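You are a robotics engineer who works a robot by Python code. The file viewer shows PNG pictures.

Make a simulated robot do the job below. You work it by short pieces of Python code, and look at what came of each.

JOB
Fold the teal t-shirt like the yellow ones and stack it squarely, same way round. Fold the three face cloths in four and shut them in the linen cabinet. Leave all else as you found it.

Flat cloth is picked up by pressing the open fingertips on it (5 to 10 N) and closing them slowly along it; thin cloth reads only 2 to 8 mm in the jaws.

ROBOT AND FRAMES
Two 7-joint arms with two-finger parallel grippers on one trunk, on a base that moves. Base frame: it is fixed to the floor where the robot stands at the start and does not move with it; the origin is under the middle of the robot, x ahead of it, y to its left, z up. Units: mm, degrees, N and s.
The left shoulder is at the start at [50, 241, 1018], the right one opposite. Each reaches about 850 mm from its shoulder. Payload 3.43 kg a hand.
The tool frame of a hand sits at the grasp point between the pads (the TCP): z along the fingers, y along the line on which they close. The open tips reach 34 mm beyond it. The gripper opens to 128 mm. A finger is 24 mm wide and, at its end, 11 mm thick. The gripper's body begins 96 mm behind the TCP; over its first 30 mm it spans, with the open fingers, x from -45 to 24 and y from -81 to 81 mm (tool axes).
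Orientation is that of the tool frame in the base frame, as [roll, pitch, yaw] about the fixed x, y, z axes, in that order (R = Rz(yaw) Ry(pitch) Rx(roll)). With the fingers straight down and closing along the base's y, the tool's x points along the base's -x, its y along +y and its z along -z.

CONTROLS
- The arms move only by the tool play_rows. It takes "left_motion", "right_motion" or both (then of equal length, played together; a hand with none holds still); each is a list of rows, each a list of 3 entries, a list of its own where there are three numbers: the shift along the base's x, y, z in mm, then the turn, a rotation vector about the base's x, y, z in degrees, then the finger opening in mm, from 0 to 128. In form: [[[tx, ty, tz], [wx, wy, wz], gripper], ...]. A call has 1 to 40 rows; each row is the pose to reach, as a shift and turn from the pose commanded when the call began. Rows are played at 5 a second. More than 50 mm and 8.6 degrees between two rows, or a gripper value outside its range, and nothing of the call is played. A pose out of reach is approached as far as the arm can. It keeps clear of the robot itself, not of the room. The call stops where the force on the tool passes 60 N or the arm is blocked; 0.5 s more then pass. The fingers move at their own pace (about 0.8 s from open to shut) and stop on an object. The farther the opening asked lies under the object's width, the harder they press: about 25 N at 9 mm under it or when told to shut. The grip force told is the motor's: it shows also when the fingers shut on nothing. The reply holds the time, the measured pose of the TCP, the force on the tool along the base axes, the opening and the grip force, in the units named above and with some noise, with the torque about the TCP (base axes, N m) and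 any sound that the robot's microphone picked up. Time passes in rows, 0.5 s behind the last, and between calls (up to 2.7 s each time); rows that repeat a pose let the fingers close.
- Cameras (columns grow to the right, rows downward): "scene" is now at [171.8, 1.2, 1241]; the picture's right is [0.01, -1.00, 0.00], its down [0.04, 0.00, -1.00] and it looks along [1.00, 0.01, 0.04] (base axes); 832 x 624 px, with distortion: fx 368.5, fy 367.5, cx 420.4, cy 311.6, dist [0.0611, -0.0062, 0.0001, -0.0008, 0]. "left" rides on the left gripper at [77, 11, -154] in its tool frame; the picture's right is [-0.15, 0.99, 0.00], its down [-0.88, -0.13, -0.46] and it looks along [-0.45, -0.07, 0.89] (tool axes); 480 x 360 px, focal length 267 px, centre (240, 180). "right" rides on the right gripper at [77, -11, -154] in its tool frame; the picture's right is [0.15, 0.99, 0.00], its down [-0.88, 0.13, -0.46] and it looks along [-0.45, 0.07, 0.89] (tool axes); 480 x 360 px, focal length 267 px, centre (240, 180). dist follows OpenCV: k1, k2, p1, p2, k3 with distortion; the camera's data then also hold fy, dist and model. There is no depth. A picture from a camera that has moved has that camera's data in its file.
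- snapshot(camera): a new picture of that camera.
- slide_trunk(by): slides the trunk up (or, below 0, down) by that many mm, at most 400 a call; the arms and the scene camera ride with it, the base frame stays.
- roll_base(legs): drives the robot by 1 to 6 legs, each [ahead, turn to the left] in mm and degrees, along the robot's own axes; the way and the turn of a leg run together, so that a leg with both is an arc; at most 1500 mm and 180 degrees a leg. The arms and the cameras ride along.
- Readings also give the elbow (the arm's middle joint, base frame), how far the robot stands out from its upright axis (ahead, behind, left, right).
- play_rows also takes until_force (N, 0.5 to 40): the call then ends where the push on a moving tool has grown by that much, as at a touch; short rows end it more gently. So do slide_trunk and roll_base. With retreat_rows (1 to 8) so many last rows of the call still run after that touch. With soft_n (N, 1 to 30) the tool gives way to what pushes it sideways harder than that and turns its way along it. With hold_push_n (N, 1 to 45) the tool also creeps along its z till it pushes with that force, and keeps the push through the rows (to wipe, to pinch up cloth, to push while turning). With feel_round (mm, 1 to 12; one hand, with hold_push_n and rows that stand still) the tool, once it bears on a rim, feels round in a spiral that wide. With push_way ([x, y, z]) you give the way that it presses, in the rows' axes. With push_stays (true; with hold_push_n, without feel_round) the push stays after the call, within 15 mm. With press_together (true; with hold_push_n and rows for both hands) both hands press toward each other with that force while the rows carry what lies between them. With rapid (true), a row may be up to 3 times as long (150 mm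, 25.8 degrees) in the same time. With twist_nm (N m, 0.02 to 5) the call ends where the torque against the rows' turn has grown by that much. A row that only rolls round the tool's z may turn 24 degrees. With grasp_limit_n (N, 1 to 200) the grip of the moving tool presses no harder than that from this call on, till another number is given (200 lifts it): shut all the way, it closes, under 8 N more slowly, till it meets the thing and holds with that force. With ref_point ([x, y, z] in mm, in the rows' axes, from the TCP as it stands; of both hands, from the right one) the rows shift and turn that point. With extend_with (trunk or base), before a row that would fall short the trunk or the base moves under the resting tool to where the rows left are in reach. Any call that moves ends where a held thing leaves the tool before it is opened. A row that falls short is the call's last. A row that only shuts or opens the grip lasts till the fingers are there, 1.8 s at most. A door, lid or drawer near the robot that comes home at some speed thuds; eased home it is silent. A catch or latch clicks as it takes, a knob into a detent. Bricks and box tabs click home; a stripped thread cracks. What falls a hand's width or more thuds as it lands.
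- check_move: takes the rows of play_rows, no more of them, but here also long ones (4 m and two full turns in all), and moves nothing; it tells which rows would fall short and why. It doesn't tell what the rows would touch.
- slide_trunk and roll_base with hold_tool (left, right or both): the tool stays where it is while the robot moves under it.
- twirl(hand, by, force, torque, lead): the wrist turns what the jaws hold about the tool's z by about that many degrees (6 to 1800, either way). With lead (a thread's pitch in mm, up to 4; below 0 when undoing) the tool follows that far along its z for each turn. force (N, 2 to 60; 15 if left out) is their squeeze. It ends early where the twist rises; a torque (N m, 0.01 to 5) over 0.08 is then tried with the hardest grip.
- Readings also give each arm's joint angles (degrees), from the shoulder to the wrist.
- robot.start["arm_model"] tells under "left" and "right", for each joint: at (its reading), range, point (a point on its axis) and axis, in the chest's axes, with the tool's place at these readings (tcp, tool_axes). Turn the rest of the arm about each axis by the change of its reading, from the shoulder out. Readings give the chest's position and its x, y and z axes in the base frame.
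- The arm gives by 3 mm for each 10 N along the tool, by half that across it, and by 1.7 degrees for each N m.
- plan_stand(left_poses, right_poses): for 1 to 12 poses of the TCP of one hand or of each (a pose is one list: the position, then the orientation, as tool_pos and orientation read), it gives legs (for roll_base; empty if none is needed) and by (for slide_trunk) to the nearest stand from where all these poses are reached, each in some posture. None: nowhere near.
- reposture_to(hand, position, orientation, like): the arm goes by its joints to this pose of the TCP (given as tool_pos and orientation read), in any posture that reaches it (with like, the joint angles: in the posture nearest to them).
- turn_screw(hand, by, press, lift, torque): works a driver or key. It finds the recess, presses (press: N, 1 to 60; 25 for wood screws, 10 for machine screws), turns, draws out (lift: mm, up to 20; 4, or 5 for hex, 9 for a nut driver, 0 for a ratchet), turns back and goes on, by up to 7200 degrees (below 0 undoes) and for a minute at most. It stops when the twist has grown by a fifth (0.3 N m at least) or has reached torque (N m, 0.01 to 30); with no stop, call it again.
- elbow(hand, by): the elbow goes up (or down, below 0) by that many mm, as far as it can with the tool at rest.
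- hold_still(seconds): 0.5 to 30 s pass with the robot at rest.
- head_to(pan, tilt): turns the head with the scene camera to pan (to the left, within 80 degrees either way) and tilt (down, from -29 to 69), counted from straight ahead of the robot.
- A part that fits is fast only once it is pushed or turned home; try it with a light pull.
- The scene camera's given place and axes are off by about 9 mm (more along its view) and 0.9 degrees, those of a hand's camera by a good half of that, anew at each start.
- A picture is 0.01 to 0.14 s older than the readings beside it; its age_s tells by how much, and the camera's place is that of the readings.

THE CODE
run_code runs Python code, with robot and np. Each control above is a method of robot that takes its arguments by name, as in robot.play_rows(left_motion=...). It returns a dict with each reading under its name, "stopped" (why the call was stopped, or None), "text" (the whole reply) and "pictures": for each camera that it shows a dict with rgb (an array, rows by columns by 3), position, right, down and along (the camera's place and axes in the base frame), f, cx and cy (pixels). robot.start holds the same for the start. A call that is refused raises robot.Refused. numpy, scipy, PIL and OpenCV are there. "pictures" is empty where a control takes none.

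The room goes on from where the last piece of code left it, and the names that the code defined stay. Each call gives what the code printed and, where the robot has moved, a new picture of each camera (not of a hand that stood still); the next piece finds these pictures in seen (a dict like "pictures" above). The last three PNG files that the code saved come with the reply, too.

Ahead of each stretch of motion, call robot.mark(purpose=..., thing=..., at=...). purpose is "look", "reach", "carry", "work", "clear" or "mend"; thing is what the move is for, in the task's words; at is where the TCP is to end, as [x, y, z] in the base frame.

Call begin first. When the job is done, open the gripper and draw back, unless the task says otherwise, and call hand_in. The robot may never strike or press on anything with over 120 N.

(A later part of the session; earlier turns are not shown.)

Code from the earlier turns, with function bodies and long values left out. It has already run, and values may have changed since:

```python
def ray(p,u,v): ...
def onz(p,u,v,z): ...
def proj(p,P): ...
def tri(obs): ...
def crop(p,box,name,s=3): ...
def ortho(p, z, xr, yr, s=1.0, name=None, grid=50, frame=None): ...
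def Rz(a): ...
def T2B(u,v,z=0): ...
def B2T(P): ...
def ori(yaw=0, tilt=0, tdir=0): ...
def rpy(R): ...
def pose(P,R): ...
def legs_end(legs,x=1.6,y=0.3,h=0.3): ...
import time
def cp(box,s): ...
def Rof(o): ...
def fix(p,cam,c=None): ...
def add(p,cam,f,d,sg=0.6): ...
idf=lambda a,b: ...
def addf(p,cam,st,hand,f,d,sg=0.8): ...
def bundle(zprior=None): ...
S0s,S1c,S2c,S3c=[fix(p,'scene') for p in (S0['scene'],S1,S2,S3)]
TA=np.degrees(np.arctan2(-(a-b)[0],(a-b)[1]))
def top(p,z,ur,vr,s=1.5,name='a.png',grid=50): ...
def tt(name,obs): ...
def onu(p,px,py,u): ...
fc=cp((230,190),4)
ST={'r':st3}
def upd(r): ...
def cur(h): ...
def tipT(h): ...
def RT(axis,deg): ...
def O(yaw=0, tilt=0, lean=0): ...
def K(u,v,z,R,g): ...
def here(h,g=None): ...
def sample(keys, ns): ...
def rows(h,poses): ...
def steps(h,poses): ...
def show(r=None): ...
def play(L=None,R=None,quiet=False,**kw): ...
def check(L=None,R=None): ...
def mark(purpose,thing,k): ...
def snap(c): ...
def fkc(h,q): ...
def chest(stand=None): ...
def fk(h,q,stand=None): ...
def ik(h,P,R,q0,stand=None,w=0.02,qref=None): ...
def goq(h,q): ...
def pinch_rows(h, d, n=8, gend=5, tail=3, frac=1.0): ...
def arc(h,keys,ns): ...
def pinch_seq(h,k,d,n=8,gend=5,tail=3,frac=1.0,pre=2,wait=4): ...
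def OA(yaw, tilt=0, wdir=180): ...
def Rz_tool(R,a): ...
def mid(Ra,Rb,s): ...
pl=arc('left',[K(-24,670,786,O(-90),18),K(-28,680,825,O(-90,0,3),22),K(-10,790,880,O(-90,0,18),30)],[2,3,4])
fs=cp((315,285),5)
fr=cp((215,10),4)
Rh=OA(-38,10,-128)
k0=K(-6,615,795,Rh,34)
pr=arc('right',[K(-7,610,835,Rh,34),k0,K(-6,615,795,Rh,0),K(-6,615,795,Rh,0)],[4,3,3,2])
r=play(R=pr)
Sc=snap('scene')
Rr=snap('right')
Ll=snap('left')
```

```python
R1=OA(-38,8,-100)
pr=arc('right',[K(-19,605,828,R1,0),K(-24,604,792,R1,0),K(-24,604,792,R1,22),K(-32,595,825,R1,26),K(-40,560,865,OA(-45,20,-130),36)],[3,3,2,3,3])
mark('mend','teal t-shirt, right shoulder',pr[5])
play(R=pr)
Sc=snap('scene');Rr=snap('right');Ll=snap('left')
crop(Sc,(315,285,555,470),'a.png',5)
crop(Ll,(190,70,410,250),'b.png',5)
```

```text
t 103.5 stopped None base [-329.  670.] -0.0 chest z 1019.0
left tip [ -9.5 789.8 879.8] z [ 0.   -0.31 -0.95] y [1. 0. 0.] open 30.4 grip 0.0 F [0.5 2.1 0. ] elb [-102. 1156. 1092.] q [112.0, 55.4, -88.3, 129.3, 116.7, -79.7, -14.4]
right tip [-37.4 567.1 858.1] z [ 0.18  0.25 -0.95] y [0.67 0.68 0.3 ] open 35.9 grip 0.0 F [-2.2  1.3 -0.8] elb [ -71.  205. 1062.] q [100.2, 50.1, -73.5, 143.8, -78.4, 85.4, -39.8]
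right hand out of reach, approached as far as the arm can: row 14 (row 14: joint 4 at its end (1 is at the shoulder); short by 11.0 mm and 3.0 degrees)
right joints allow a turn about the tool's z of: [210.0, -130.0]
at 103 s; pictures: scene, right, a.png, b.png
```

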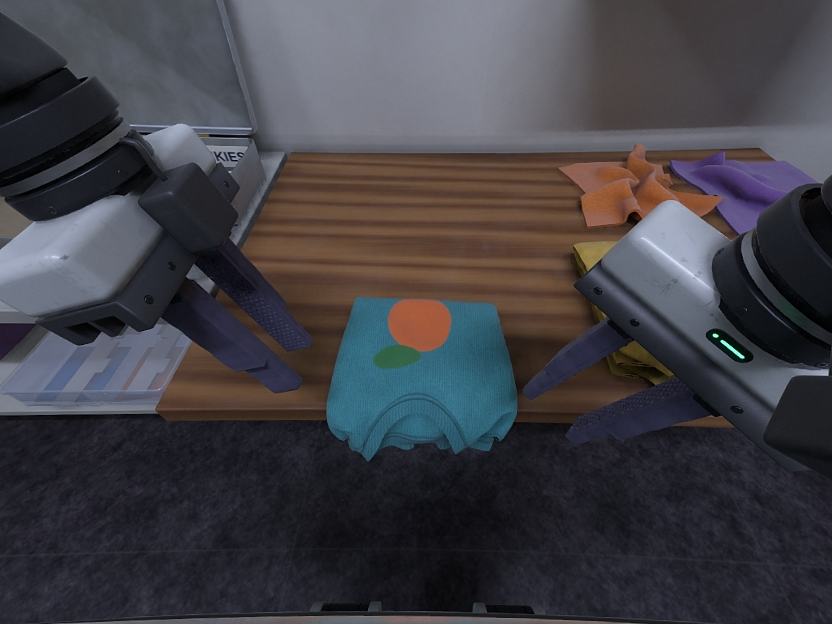

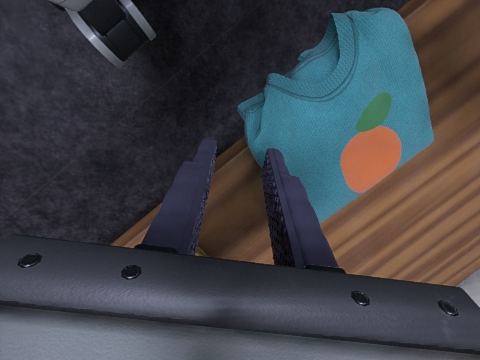

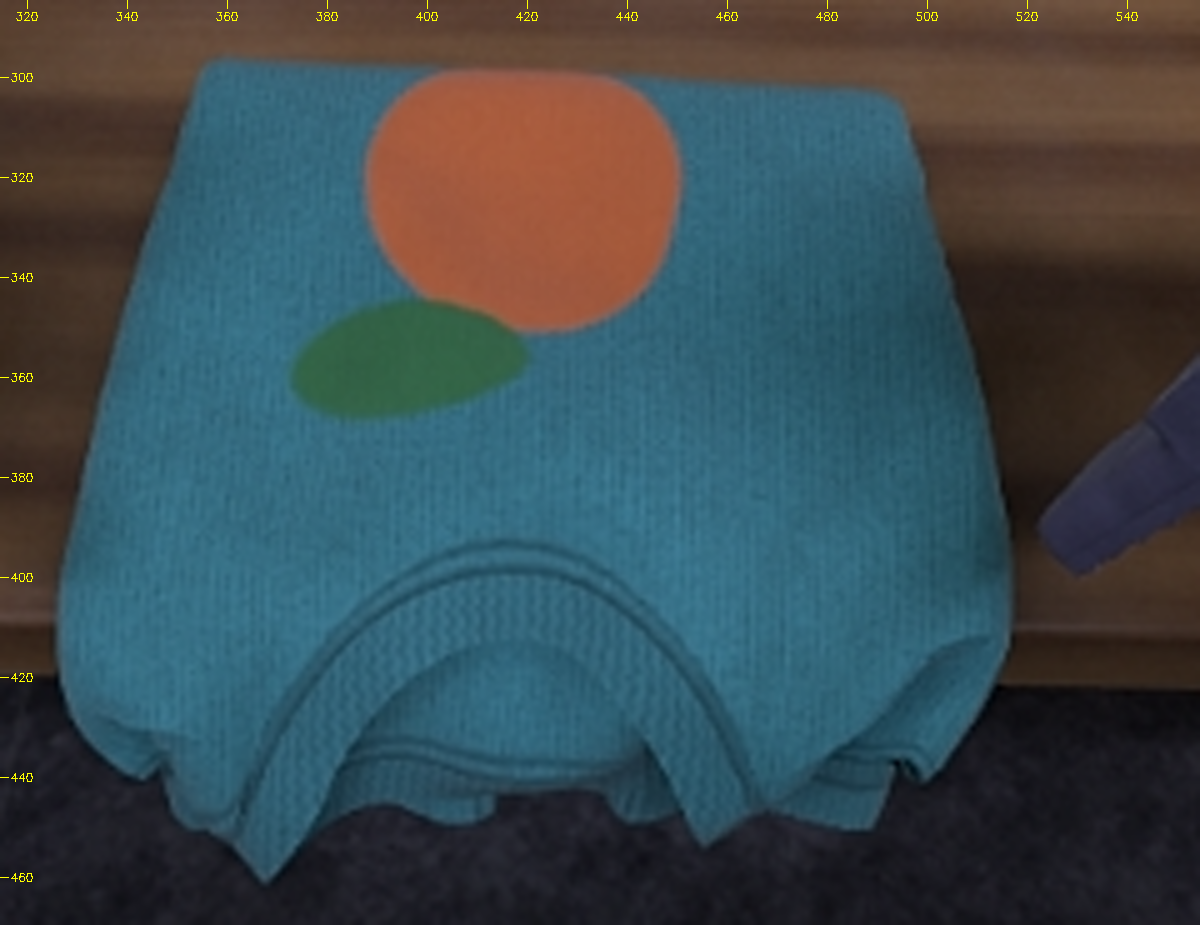

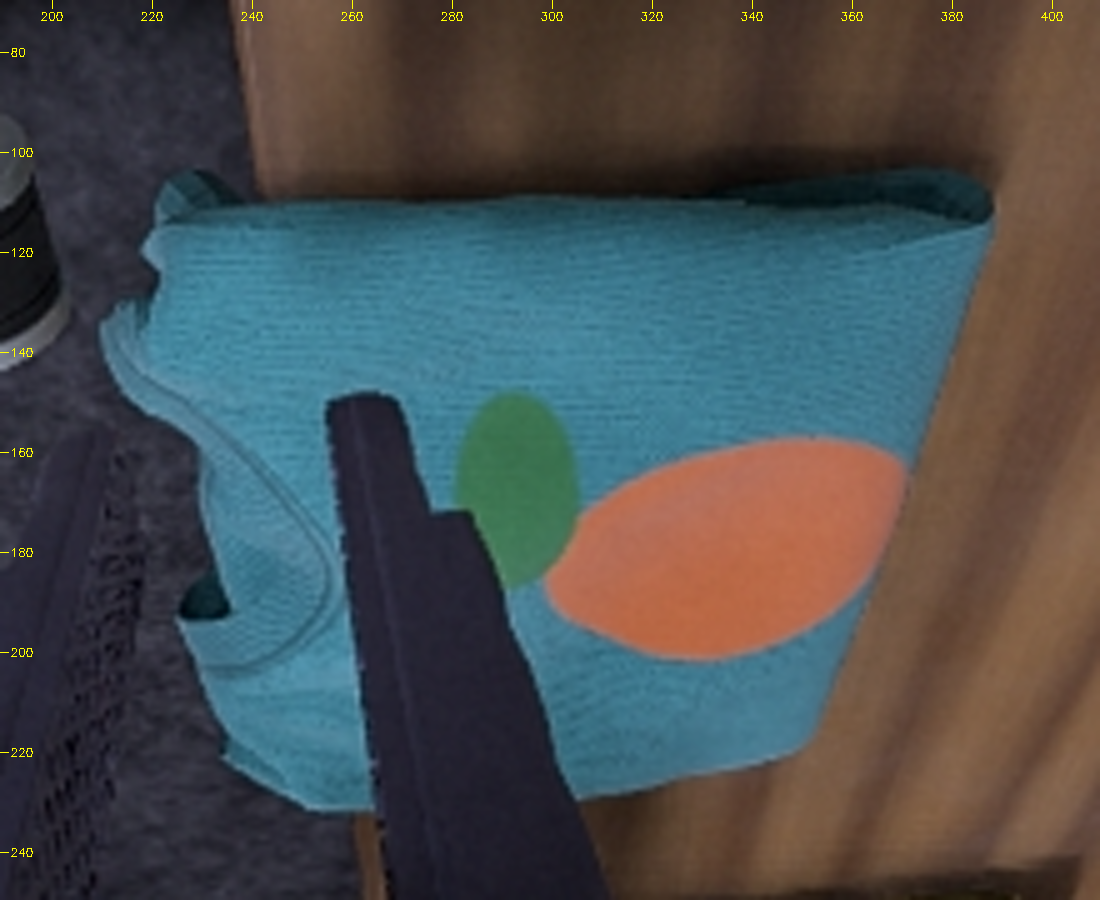

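```python
def OH(az=0,pitch=0,yaw=-90):
    # fingers level along table azimuth az, pitched down by pitch; yaw=-90: closing upright, camera on the left
    return RT('z',az)@O(yaw,90-pitch)
def simpath(h,keys,stand=None,q=None,n=4,verbose=True):
    q=np.array(ST['r'][h+'_joint angles'] if q is None else q,float); P,R,_=fk(h,q,stand); prev=(P,R,0)
    for k in keys:
        em=0
        for s in np.linspace(0,1,n+1)[1:]:
            q,e=ik(h,prev[0]+(k[0]-prev[0])*s,mid(prev[1],k[1],s),q,stand); em=max(em,e)
        pts=fk(h,q,stand)[2]
        if verbose: print(h,B2T(k[0]).round(0),q.round(0),round(em,1),'elb',B2T(pts[3]).round(0),'wr',B2T(pts[5]).round(0))
        prev=k
    return q
for stand in ((-530,670,-14,1018),):
  kr=[K(-60,610,800,OH(15,25),60),K(-55,610,755,OH(15,-25),60),K(-8,622,780,OH(15,-25),0),K(20,622,900,OH(15,15),0),K(120,622,1040,OH(15,35),0),K(200,314,1040,OH(15,35),0),K(75,314,835,OH(15,10),0)]
  kl=[K(-60,757,800,OH(-15,25),60),K(-55,757,755,OH(-15,-25),60),K(-8,745,780,OH(-15,-25),0),K(20,745,900,OH(-15,15),0),K(120,745,1040,OH(-15,35),0),K(200,437,1040,OH(-15,35),0),K(75,437,835,OH(-15,10),0)]
  simpath('right',kr,stand,n=6); simpath('left',kl,stand,n=6)
```

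```text
right [-90. 602. 814.] [ 132.  -16. -143.  130. -163.   66.   70.] 10.2 elb [-294.  464. 1204.] wr [-298.  557.  918.]
right [-85. 602. 741.] [  98.  -22. -146.  112. -163.  114.   70.] 136.2 elb [-235.  478. 1042.] wr [-317.  615.  787.]
right [-38. 614. 766.] [ 103.  -22. -146.  107. -163.  105.   69.] 134.7 elb [-238.  479. 1066.] wr [-274.  617.  802.]
right [-12. 614. 909.] [ 130.   -1. -134.  120. -163.   60.   50.] 102.2 elb [-297.  381. 1207.] wr [-233.  565.  978.]
right [  93.  615. 1060.] [ 137.    2. -123.   78.  -78.   34.  -38.] 0.0 elb [-324.  376. 1236.] wr [ -94.  565. 1195.]
right [ 173.  307. 1060.] [ 114.   24. -107.   44.  -59.   47. -104.] 0.0 elb [-307.  251. 1131.] wr [ -14.  257. 1195.]
right [ 43. 305. 841.] [  49.   58.  -61.  100. -162.   11.  -39.] 0.0 elb [-464.  144.  907.] wr [-182.  245.  882.]
left [-90. 765. 814.] [ 34.  51. -75. 143. -23. -90. -10.] 62.4 elb [-250. 1084.  846.] wr [-278.  786.  872.]
left [-85. 765. 741.] [ 19.  46. -87. 104. -95. -90.  32.] 26.6 elb [-299. 1075.  800.] wr [-291.  820.  641.]
left [-38. 753. 766.] [ 24.  46. -84. 105. -90. -84.  31.] 0.0 elb [-279. 1070.  809.] wr [-244.  808.  666.]
left [-12. 753. 909.] [ 52.  57. -64. 143.  -0. -83. -14.] 18.8 elb [-216. 1098.  912.] wr [-216.  802.  966.]
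left [  93.  752. 1060.] [ 85.  44. -49. 110.  52. -95. -42.] 3.9 elb [-147. 1035. 1012.] wr [ -94.  802. 1195.]
left [ 173.  444. 1060.] [102. -15. -62.  32.  37. -72. -46.] 0.0 elb [-168.  728. 1086.] wr [ -14.  494. 1195.]
left [ 43. 446. 841.] [ 69.   0. -91.  85. -11. -85.   2.] 0.0 elb [-148.  804.  905.] wr [-182.  506.  882.]
at 103 s; pictures: none, as the robot has not moved
```

```python
def virt(keys,stand):
    c,C=chest(stand); c0,C0=chest(); M=C0@C.T
    return [(c0+M@(P-c),M@R,g) for P,R,g in keys]
def checkv(stand,L=None,R=None):
    a={}
    if L: a['left_motion']=rows('left',virt(L,stand))
    if R: a['right_motion']=rows('right',virt(R,stand))
    try: return robot.check_move(**a)['text']
    except robot.Refused as ex: return 'refused '+str(ex)
def mk(vc,vs,az,yaw,pu=-20):
    d=-az/15*12
    return [K(-70,vc+d,810,OH(az,30,yaw),60),K(-55,vc+d,760,OH(az,pu,yaw),60),K(-8,vc,780,OH(az,pu,yaw),0),K(10,vc,880,OH(az,10,yaw),0),K(60,vc,1000,OH(az,25,yaw),0),K(190,vs,1020,OH(az,25,yaw),0),K(75,vs,835,OH(az,10,yaw),0),K(-10,vs,835,OH(az,10,yaw),30)]
for stand in ((-600,670,-14,1018),(-620,560,0,1018),(-580,670,-14,1100)):
    print(stand)
    for az in (15,30):
        for yaw in (-90,90):
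            print('  R',az,yaw,checkv(stand,R=mk(622,314,az,yaw))[:200])
            print('  L',az,yaw,checkv(stand,L=mk(745,437,-az,yaw))[:200])
```

```text
(-600, 670, -14, 1018)
  R 15 -90 right hand would fall short: row 2, 3, 4, 5 (row 2: joint 5 at its end (1 is at the shoulder); short by 75.0 mm and 47.0 degrees; another posture of the arm reaches the last pose; with extend_with the
  L 15 -90 left hand would fall short: row 1, 2, 3, 4 (row 1: joint 4 at its end (1 is at the shoulder); short by 79.0 mm and 27.0 degrees; another posture of the arm reaches the last pose; with extend_with the 
  R 15 90 right hand would fall short: row 2, 3, 4, 5, 6, 7, 8 (row 2: joint 5 at its end (1 is at the shoulder); short by 75.0 mm and 69.0 degrees; another posture of the arm reaches the last pose; with extend
  L 15 90 left hand would fall short: row 1, 2, 6 (row 1: joint 4 at its end (1 is at the shoulder); short by 82.0 mm and 77.0 degrees; another posture of the arm reaches the last pose; with extend_with the rob
  R 30 -90 right hand would fall short: row 6 (row 6: the arm is stretched; short by 45.0 mm and 0.0 degrees; another posture of the arm reaches the last pose; with extend_with the robot looks for a place from w
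  L 30 -90 left hand would fall short: row 1, 2, 3 (row 1: joint 4 at its end (1 is at the shoulder); short by 76.0 mm and 25.0 degrees; another posture of the arm reaches the last pose; with extend_with the rob
  R 30 90 right hand would fall short: row 5, 6, 7 (row 5: the arm would meet the robot's body; short by 78.0 mm and 199.0 degrees; another posture of the arm reaches the last pose; with extend_with the robot l
  L 30 90 every row is in reach
(-620, 560, 0, 1018)
  R 15 -90 right hand would fall short: row 2, 3, 4 (row 2: joint 3, 5 at its end (1 is at the shoulder); short by 49.0 mm and 31.0 degrees; another posture of the arm reaches the last pose; with extend_with the
  L 15 -90 left hand would fall short: row 6 (row 6: the arm would meet the robot's body; short by 14.0 mm and 0.0 degrees; another posture of the arm reaches the last pose; with extend_with the robot looks for 
  R 15 90 right hand would fall short: row 2, 3, 4, 6, 7, 8 (row 2: joint 3, 5 at its end (1 is at the shoulder); short by 45.0 mm and 37.0 degrees; another posture of the arm reaches the last pose; with extend
  L 15 90 left hand would fall short: row 6 (row 6: the arm would meet the robot's body; short by 20.0 mm and 0.0 degrees; another posture of the arm reaches the last pose; with extend_with the robot looks for 
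  R 30 -90 right hand would fall short: row 2, 3, 4, 5 (row 2: joint 5 at its end (1 is at the shoulder); short by 76.0 mm and 48.0 degrees; another posture of the arm reaches the last pose; with extend_with the
  L 30 -90 every row is in reach
  R 30 90 right hand would fall short: row 2, 3, 4, 5, 6, 7, 8 (row 2: joint 5 at its end (1 is at the shoulder); short by 77.0 mm and 70.0 degrees; another posture of the arm reaches the last pose; with extend
  L 30 90 every row is in reach
(-580, 670, -14, 1100)
  R 15 -90 right hand would fall short: row 1, 2, 3, 4, 5 (row 1: joint 5 at its end (1 is at the shoulder); short by 35.0 mm and 6.0 degrees; another posture of the arm reaches the last pose; with extend_with t
  L 15 -90 left hand would fall short: row 1, 2, 3, 4 (row 1: joint 4 at its end (1 is at the shoulder); short by 124.0 mm and 35.0 degrees; another posture of the arm reaches the last pose; with extend_with the
  R 15 90 right hand would fall short: row 1, 2, 3, 4, 5, 7, 8 (row 1: joint 3, 5 at its end (1 is at the shoulder); short by 13.0 mm and 8.0 degrees; another posture of the arm reaches the last pose; with exte
  L 15 90 left hand would fall short: row 1, 2 (row 1: joint 4 at its end (1 is at the shoulder); short by 106.0 mm and 83.0 degrees; another posture of the arm reaches the last pose; with extend_with the robot
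  R 30 -90 right hand would fall short: row 6 (row 6: the arm is stretched; short by 3.0 mm and 0.0 degrees; another posture of the arm reaches the last pose; with extend_with the robot looks for a place from wh
  L 30 -90 left hand would fall short: row 1, 2, 3, 4 (row 1: joint 4 at its end (1 is at the shoulder); short by 123.0 mm and 34.0 degrees; another posture of the arm reaches the last pose; with extend_with the
  R 30 90 right hand would fall short: row 1, 2, 6, 7, 8 (row 1: joint 5 at its end (1 is at the shoulder); short by 66.0 mm and 41.0 degrees; another posture of the arm reaches the last pose; with extend_with 
  L 30 90 every row is in reach
at 103 s; pictures: scene
```

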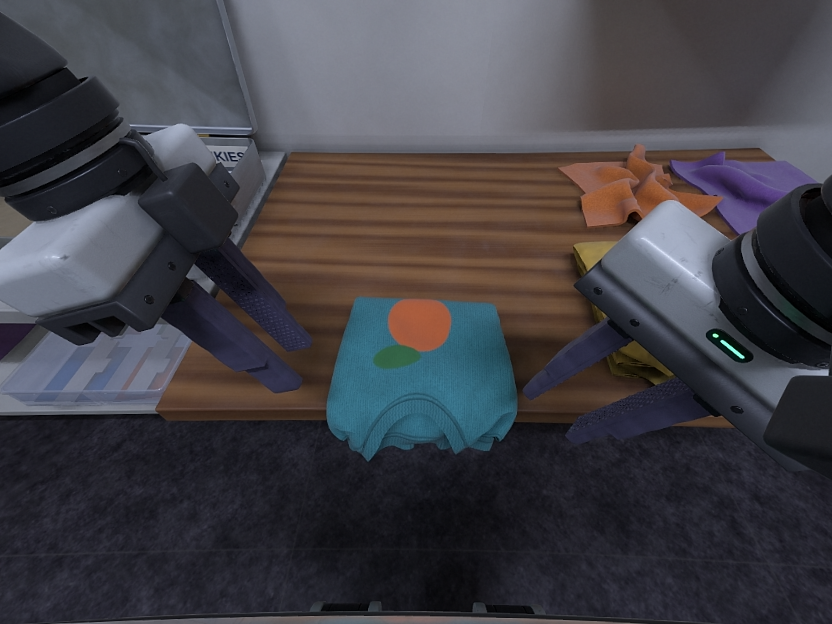

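```python
def mk(vc,vs,az,yaw,pu=-20):
    d=-np.sign(az)*22
    return [K(-70,vc+d*1.5,820,OH(az,40,yaw),60),K(-50,vc+d,765,OH(az,pu,yaw),60),K(-10,vc,780,OH(az,pu,yaw),0),K(10,vc,880,OH(az,10,yaw),0),K(80,vc,1000,OH(az,25,yaw),0),K(190,vs,1015,OH(az,25,yaw),0),K(75,vs,835,OH(az,10,yaw),0),K(0,vs+d*2,835,OH(az,10,yaw),30)]
t0=time.time()
for stand in ((-560,670,-14,1018),(-570,680,-18,950),(-560,670,-8,1018),(-560,670,-14,900),(-570,560,0,1018),(-570,560,0,930)):
    print(stand)
    for az in (30,40):
        print('  R',az,checkv(stand,R=mk(622,314,az,-90))[:130])
        for yaw in (-90,90):
            print('  L',az,yaw,checkv(stand,L=mk(745,437,-az,yaw))[:130])
print(time.time()-t0)
```

```text
(-560, 670, -14, 1018)
  R 30 every row is in reach
  L 30 -90 left hand would fall short: row 1, 2, 3, 4 (row 1: joint 4 at its end (1 is at the shoulder); short by 61.0 mm and 20.0 degrees; a
  L 30 90 left hand would fall short: row 1, 2 (row 1: joint 4 at its end (1 is at the shoulder); short by 47.0 mm and 49.0 degrees; another
  R 40 right hand would fall short: row 6 (row 6: the arm is stretched; short by 43.0 mm and 0.0 degrees; another posture of the arm reac
  L 40 -90 left hand would fall short: row 1, 2 (row 1: joint 4 at its end (1 is at the shoulder); short by 34.0 mm and 12.0 degrees; another
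  L 40 90 every row is in reach
(-570, 680, -18, 950)
  R 30 right hand would fall short: row 6 (row 6: the arm is stretched; short by 59.0 mm and 0.0 degrees; another posture of the arm reac
  L 30 -90 left hand would fall short: row 1, 2, 3, 4 (row 1: joint 4 at its end (1 is at the shoulder); short by 44.0 mm and 15.0 degrees; a
  L 30 90 left hand would fall short: row 1, 2, 3, 4 (row 1: joint 4 at its end (1 is at the shoulder); short by 51.0 mm and 54.0 degrees; a
  R 40 right hand would fall short: row 6, 7 (row 6: the arm is stretched; short by 114.0 mm and 0.0 degrees; another posture of the arm 
  L 40 -90 left hand would fall short: row 2, 3, 4 (row 2: joint 4 at its end (1 is at the shoulder); short by 90.0 mm and 61.0 degrees; anot
  L 40 90 left hand would fall short: row 2, 3, 4 (row 2: joint 4 at its end (1 is at the shoulder); short by 90.0 mm and 79.0 degrees; anot
(-560, 670, -8, 1018)
  R 30 every row is in reach
  L 30 -90 left hand would fall short: row 2 (row 2: joint 4 at its end (1 is at the shoulder); short by 84.0 mm and 57.0 degrees; another po
  L 30 90 left hand would fall short: row 2 (row 2: joint 4 at its end (1 is at the shoulder); short by 85.0 mm and 76.0 degrees; another po
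  R 40 right hand would fall short: row 6 (row 6: the arm is stretched; short by 9.0 mm and 0.0 degrees; another posture of the arm reach
  L 40 -90 every row is in reach
  L 40 90 every row is in reach
(-560, 670, -14, 900)
  R 30 right hand would fall short: row 6 (row 6: the arm is stretched; short by 40.0 mm and 0.0 degrees; another posture of the arm reac
  L 30 -90 left hand would fall short: row 2, 3, 4 (row 2: joint 4 at its end (1 is at the shoulder); short by 90.0 mm and 61.0 degrees; anot
  L 30 90 left hand would fall short: row 1, 2, 3, 4 (row 1: joint 4 at its end (1 is at the shoulder); short by 22.0 mm and 25.0 degrees; a
  R 40 right hand would fall short: row 6, 7 (row 6: the arm is stretched; short by 94.0 mm and 0.0 degrees; another posture of the arm r
  L 40 -90 left hand would fall short: row 2, 3, 4 (row 2: joint 4 at its end (1 is at the shoulder); short by 80.0 mm and 54.0 degrees; anot
  L 40 90 left hand would fall short: row 2, 3, 4 (row 2: joint 4 at its end (1 is at the shoulder); short by 80.0 mm and 69.0 degrees; anot
(-570, 560, 0, 1018)
  R 30 right hand would fall short: row 2, 3, 4, 5 (row 2: joint 5 at its end (1 is at the shoulder); short by 74.0 mm and 49.0 degrees; 
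  L 30 -90 every row is in reach
  L 30 90 every row is in reach
  R 40 every row is in reach
  L 40 -90 every row is in reach
  L 40 90 every row is in reach
(-570, 560, 0, 930)
  R 30 right hand would fall short: row 2, 3, 4 (row 2: joint 5 at its end (1 is at the shoulder); short by 62.0 mm and 41.0 degrees; ano
  L 30 -90 every row is in reach
  L 30 90 every row is in reach
  R 40 every row is in reach
  L 40 -90 left hand would fall short: row 8 (row 8: joint 3, 5 at its end (1 is at the shoulder); short by 21.0 mm and 0.0 degrees; another 
  L 40 90 every row is in reach
6.669800281524658
at 103 s; pictures: scene
```

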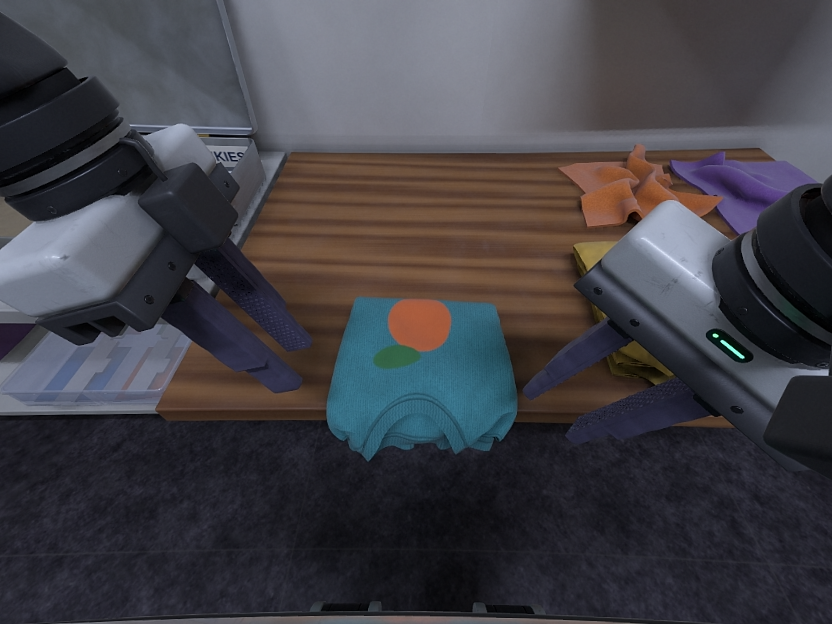

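```python
def OH(az=0,pitch=0,yaw=-90): return RT('v',pitch)@RT('z',az)@O(yaw,90)
for stand in ((-570,560,0,1018),(-580,550,0,1018),(-560,570,1,1018)):
    print(checkv(stand,L=mk(735,430,-35,-90),R=mk(628,323,40,-90))[:200])
def base():
    r=ST['r']; b=B2T(r['robot x, y, heading'][:2]); return b[0],b[1],r['robot x, y, heading'][2]-TA
u0,v0,h0=base(); du,dv=-572-u0,560-v0
th=2*np.degrees(np.arctan(dv/du)); rr=abs(du)/(2*np.sin(np.radians(th))); l=rr*np.radians(th)
legs=[[-float(l),float(th)],[-float(l),-float(th)]]; print(legs,legs_end(legs,u0,v0,h0))
```

```text
every row is in reach
every row is in reach
every row is in reach
[[-137.28645336556247, 48.77437348138612], [-137.28645336556247, -48.77437348138612]] (np.float64(-572.027982022551), np.float64(560.0617436047387), np.float64(-0.014581885509201697))
at 103 s; pictures: scene
```

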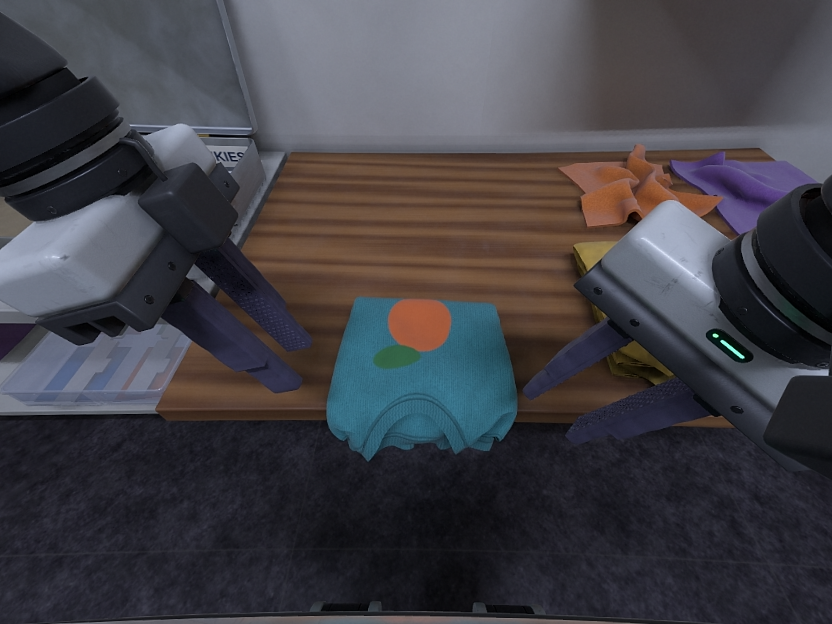

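```python
mark('reach','folded teal t-shirt',K(-50,600,765,OH(40,-20),60))
r=upd(robot.roll_base(legs=legs)); show(r)
```

```text
t 108.3 stopped None base [-568.  560.] -0.8 chest z 1019.0
left tip [-247.6  677.9  879.9] z [-0.   -0.31 -0.95] y [ 1.   -0.01  0.  ] open 30.4 grip 0.2 F [-0.3  1.7 -0.6] elb [-335. 1044. 1092.] q [111.9, 55.1, -88.2, 129.2, 116.7, -79.9, -14.4]
right tip [-278.2  455.9  857.9] z [ 0.18  0.24 -0.95] y [0.67 0.67 0.3 ] open 35.9 grip 0.0 F [-1.6  0.7 -0.7] elb [-315.   94. 1062.] q [100.1, 50.0, -73.5, 143.8, -78.4, 85.4, -39.8]
at 108 s; pictures: scene, right, left
```

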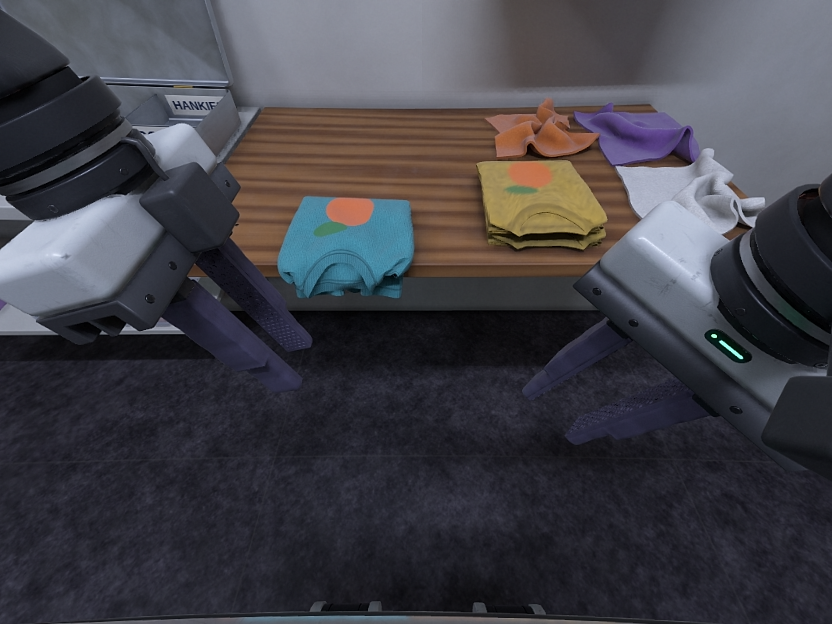

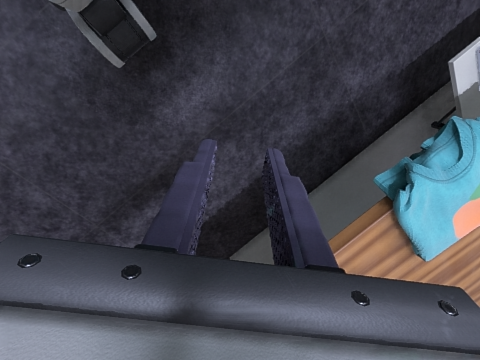

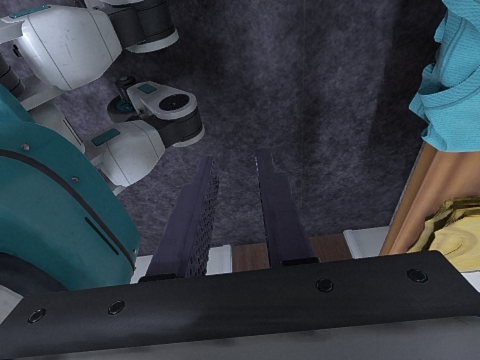

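```python
S5=fix(seen['scene'],'scene')
kr=[K(-120,540,820,OH(40,40),55),K(-85,568,758,OH(40,-20),64)]
kl=[K(-120,800,820,OH(-35,40),55),K(-85,786,758,OH(-35,-20),64)]
pl,pr=arc('left',kl,[8,8]),arc('right',kr,[8,8]); print(steps('left',pl),steps('right',pr))
c=check(pl+mk(735,430,-35,-90)[2:],pr+mk(628,323,40,-90)[2:])
if 'short' not in c['text']:
    mark('reach','folded teal t-shirt',kr[-1])
    play(L=pl,R=pr)
    Sc=snap('scene');Rr=snap('right');Ll=snap('left')
    crop(Sc,(240,180,480,360),'a.png',5)
```

```text
(np.float64(31.457961105539134), np.float64(7.500000000000012)) (np.float64(28.181472131506702), np.float64(7.500000000000009))
every row is in reach
t 113.1 stopped None base [-569.  560.] -0.8 chest z 1019.2
left tip [-86.  785.8 758.3] z [ 0.77 -0.57  0.28] y [-0.34 -0.    0.94] open 63.3 grip 0.0 F [1.1 4.5 0.5] elb [-395. 1075.  933.] q [58.3, 64.8, -121.9, 99.1, 74.8, 72.4, -115.2]
right tip [-85.1 567.7 758.3] z [0.72 0.64 0.26] y [-0.34  0.    0.94] open 63.9 grip 0.0 F [ 0.9  1.1 -0.2] elb [-506.  201.  733.] q [0.6, 25.2, -41.5, 101.5, -160.3, -20.1, -103.8]
left joints allow a turn about the tool's z of: [60.0, -280.0]
right joints allow a turn about the tool's z of: [310.0, -70.0]
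at 113 s; pictures: scene, right, left, a.png
```

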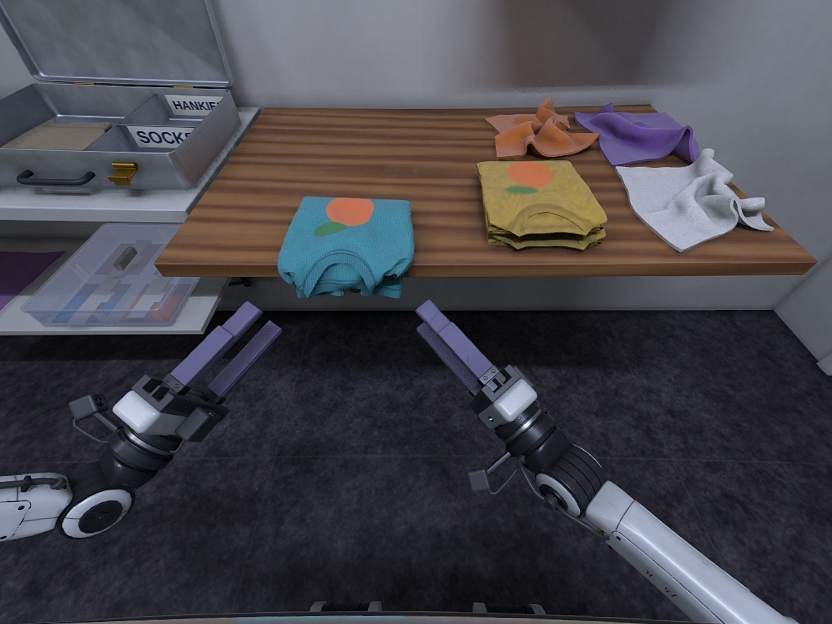

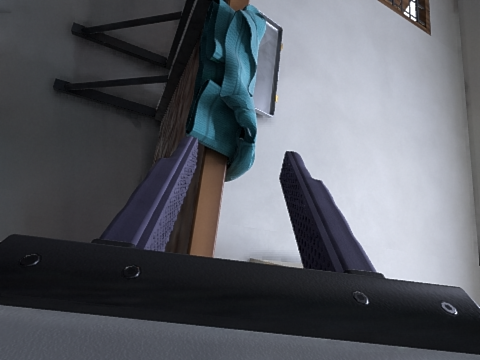

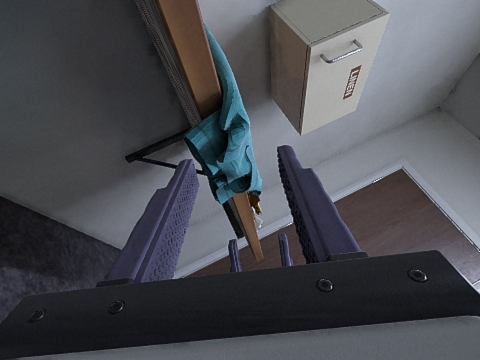

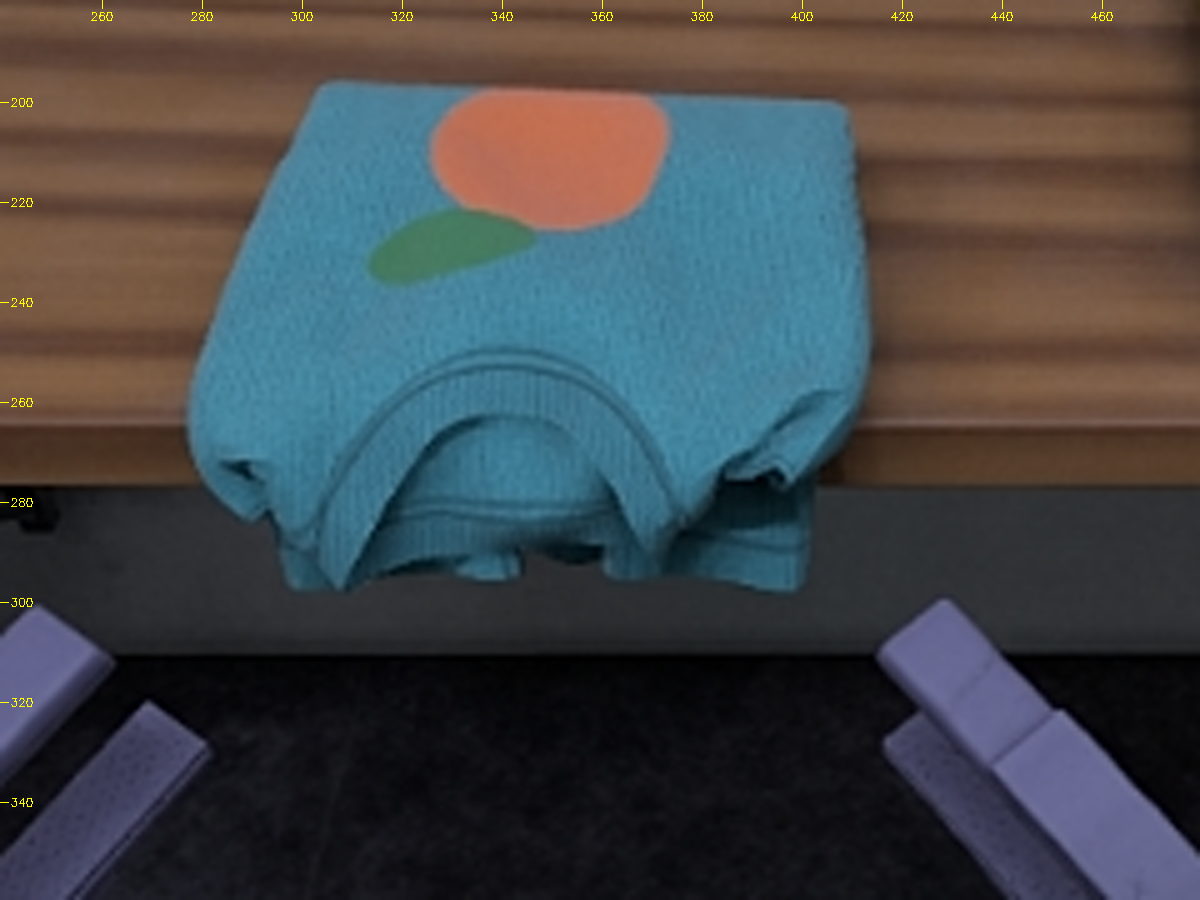

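```python
crop(Rr,(160,0,300,200),'a.png',5)
crop(Ll,(160,60,300,220),'b.png',6)
for u,v,z in [(0,600,778),(0,760,778),(0,600,750),(0,760,750)]: print((u,v,z),proj(Rr,T2B(u,v,z)),proj(Ll,T2B(u,v,z)),proj(Sc,T2B(u,v,z)))
```

```text
(0, 600, 778) [[225.952 152.826]] [[240.599 180.639]] [[399.713 263.567]]
(0, 760, 778) [[243.2    28.854]] [[221.527 107.972]] [[293.541 263.734]]
(0, 600, 750) [[201.193 146.331]] [[224.057 188.443]] [[400.55 276.97]]
(0, 760, 750) [[221.901  18.847]] [[196.057 119.158]] [[298.337 277.225]]
at 113 s; pictures: a.png, b.png
```

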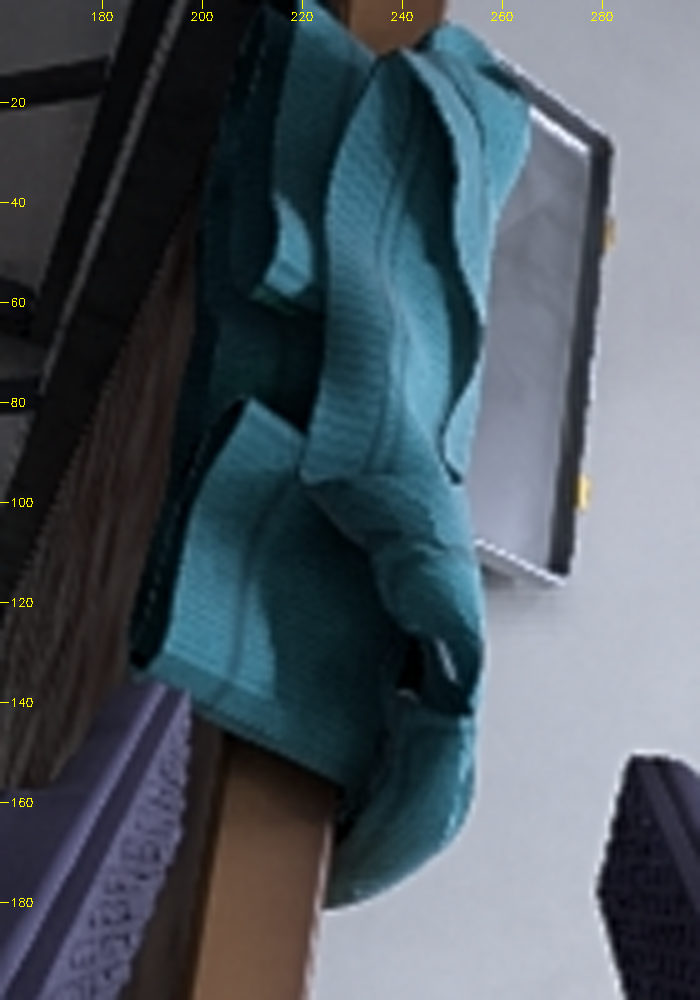

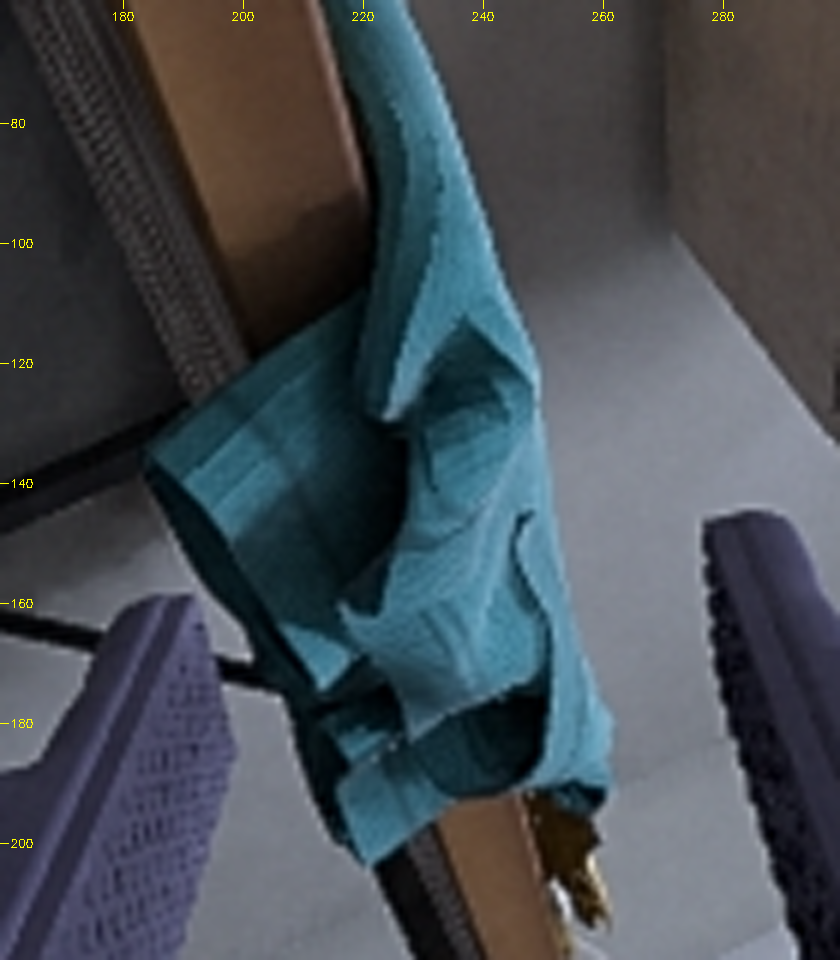

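```python
fs=cp((240,180),5);fr=cp((160,0),5);fl=cp((160,60),6)
tt('hemR',[(Sc,*fs(800,588)),(Rr,*fr(135,665)),(Ll,*fl(370,865))])
tt('hemL',[(Sc,*fs(295,590)),(Ll,*fl(143,457))])
tt('flapR',[(Sc,*fs(608,576)),(Rr,*fr(245,398)),(Ll,*fl(338,778))])
tt('collarR',[(Sc,*fs(655,570)),(Rr,*fr(303,482)),(Ll,*fl(408,740))])
tt('collarL',[(Sc,*fs(340,592)),(Rr,*fr(378,58)),(Ll,*fl(340,603))])
tt('hornR',[(Sc,*fs(787,482)),(Rr,*fr(468,712)),(Ll,*fl(600,805))])
tt('hornL',[(Sc,*fs(250,520)),(Ll,*fl(385,420))])
for nm,(x,y) in dict(farL=(320,85),farR=(845,105)).items(): print(nm,B2T(onz(Sc,*fs(x,y),798)))
tt('cab',[(S0s,*fc(98,755)),(Ll,311,46)]);tt('cab',[(S0s,*fc(108,161)),(Ll,389,13)]);tt('cab',[(S0s,*fc(1037,799)),(Ll,302,134)]);tt('cab',[(S0s,*fc(1037,102)),(Ll,355,110)])
tt('handle low',[(S0s,*fc(119,672)),(Ll,329,62)]);tt('handle top',[(S0s,*fc(121,406)),(Ll,362,47)])
L6=Ll
```

```text
hemR [-23.1 601.9 731.6] [2.4, 3.1, 4.8]
hemL [-19.2 763.  729.1] [4.0, 4.0]
flapR [-27.6 660.3 738.9] [0.4, 0.9, 0.7]
collarR [-26.9 647.5 752. ] [8.3, 2.2, 7.5]
collarL [-41.4 737.5 750.6] [2.8, 2.1, 1.8]
hornR [-37.3 604.  791. ] [3.1, 0.8, 2.9]
hornL [-29.9 763.  767.4] [1.5, 1.5]
farL [151.654 770.389 798.   ]
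farR [139.739 588.565 798.   ]
cab [ 353.2  463.8 1133.7] [3.6, 3.6]
cab [ 354.3  462.1 1389. ] [1.1, 1.1]
cab [ 350.    66.2 1138.1] [7.9, 7.9]
cab [ 351.6   64.3 1390.8] [3.8, 3.8]
handle low [ 313.3  422.7 1173.1] [2.4, 2.4]
handle top [ 313.7  424.5 1280.1] [2.9, 2.9]
at 113 s; pictures: none, as the robot has not moved
```

```python
def KQ(u,v,z,R,g):
    # key by the front edge of the lower pad
    y=R[:,1]*np.sign(R[2,1]); return (T2B(u,v,z)+y*g/2-R@[0,0,34],R,float(g))
def scoop(v,az,sg):
    return [KQ(-45,v+sg*32,706,OH(az,-24),105),KQ(-2,v,722,OH(az,-25),108),KQ(-6,v,737,OH(az,-25),105),KQ(-17,v,747,OH(az,-22),98),KQ(-21,v,762,OH(az,-14),82),KQ(-17,v,778,OH(az,-3),60)]
kr=scoop(626,40,-1); kl=scoop(742,-35,1)
pl,pr=arc('left',kl,[4,3,2,2,2,3]),arc('right',kr,[4,3,2,2,2,3]); print(steps('left',pl),steps('right',pr))
c=check(pl+mk(735,430,-35,-90)[3:],pr+mk(628,323,40,-90)[3:])
if 'short' not in c['text']:
    mark('reach','folded teal t-shirt',kr[-1])
    play(L=pl,R=pr)
    Sc=snap('scene');Rr=snap('right');Ll=snap('left')
    crop(Sc,(240,180,480,360),'a.png',5)
```

```text
(np.float64(24.27580272277106), np.float64(3.999999999999997)) (np.float64(23.804484370313528), np.float64(4.000000000000006))
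every row is in reach
t 116.8 stopped None base [-569.  560.] -0.8 chest z 1019.0
left tip [-18.7 742.3 807.8] z [ 0.82 -0.57  0.05] y [-0.05  0.    1.  ] open 60.1 grip 0.1 F [ 1.9  4.  -0.8] elb [-393. 1084.  974.] q [73.6, 68.7, -116.7, 113.5, 95.2, 41.9, -116.9]
right tip [-18.2 625.6 807.8] z [0.76 0.64 0.04] y [-0.05 -0.01  1.  ] open 60.1 grip 0.0 F [-1.6  1.  -0.8] elb [-480.  319.  711.] q [4.4, 2.0, -27.1, 107.2, -139.9, 21.5, -125.2]
left joints allow a turn about the tool's z of: [50.0, -290.0]
right joints allow a turn about the tool's z of: [0.0, -80.0]
at 117 s; pictures: scene, right, left, a.png
```

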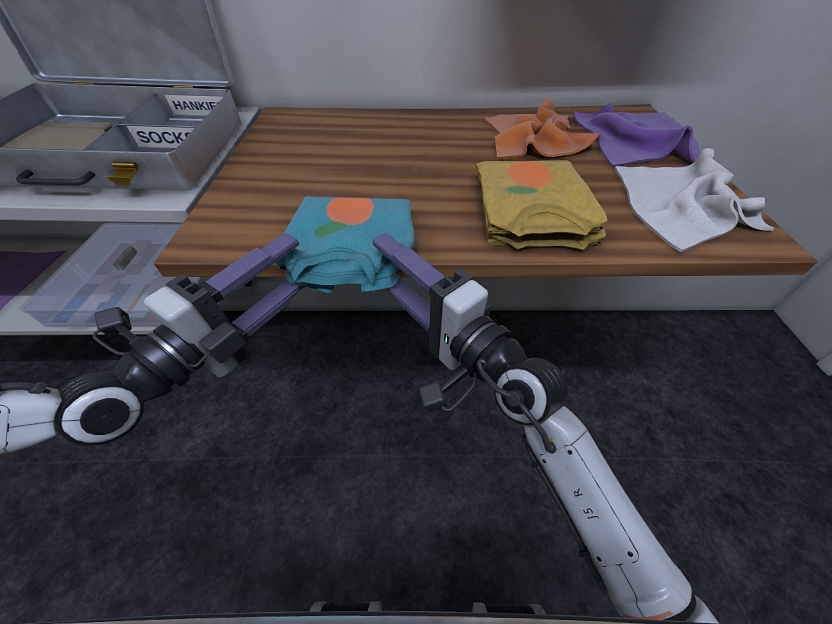

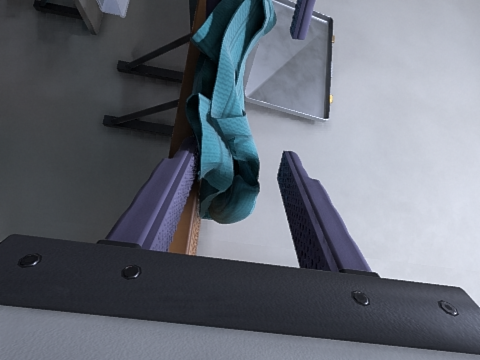

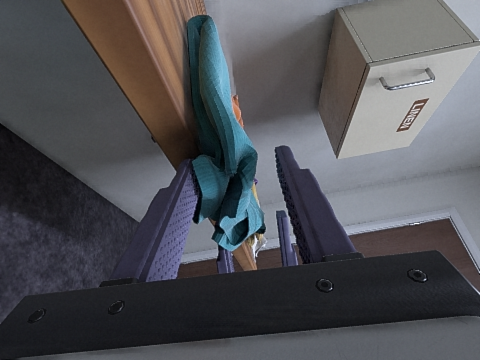

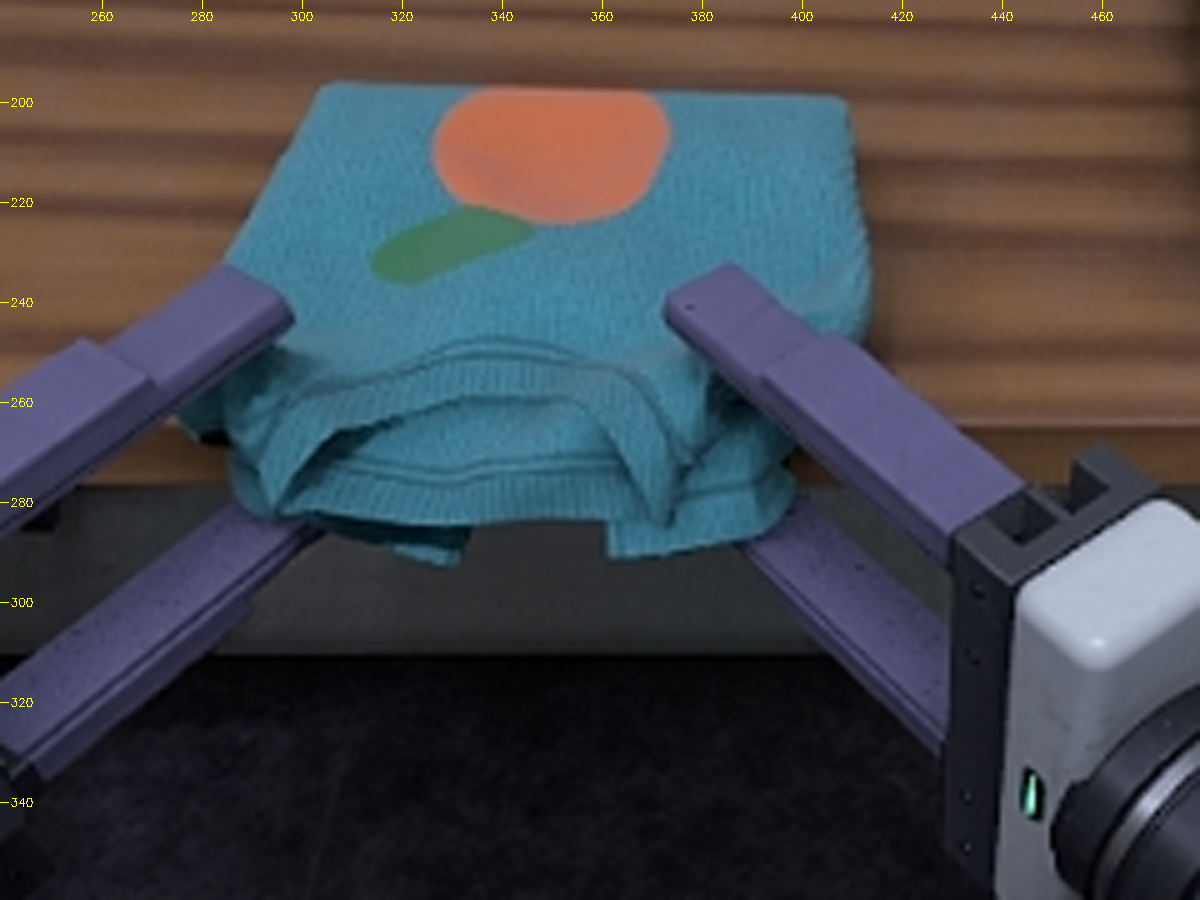

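```python
crop(Rr,(160,60,310,240),'a.png',5)
crop(Ll,(160,90,310,270),'b.png',5)
```

```text
at 117 s; pictures: a.png, b.png
```

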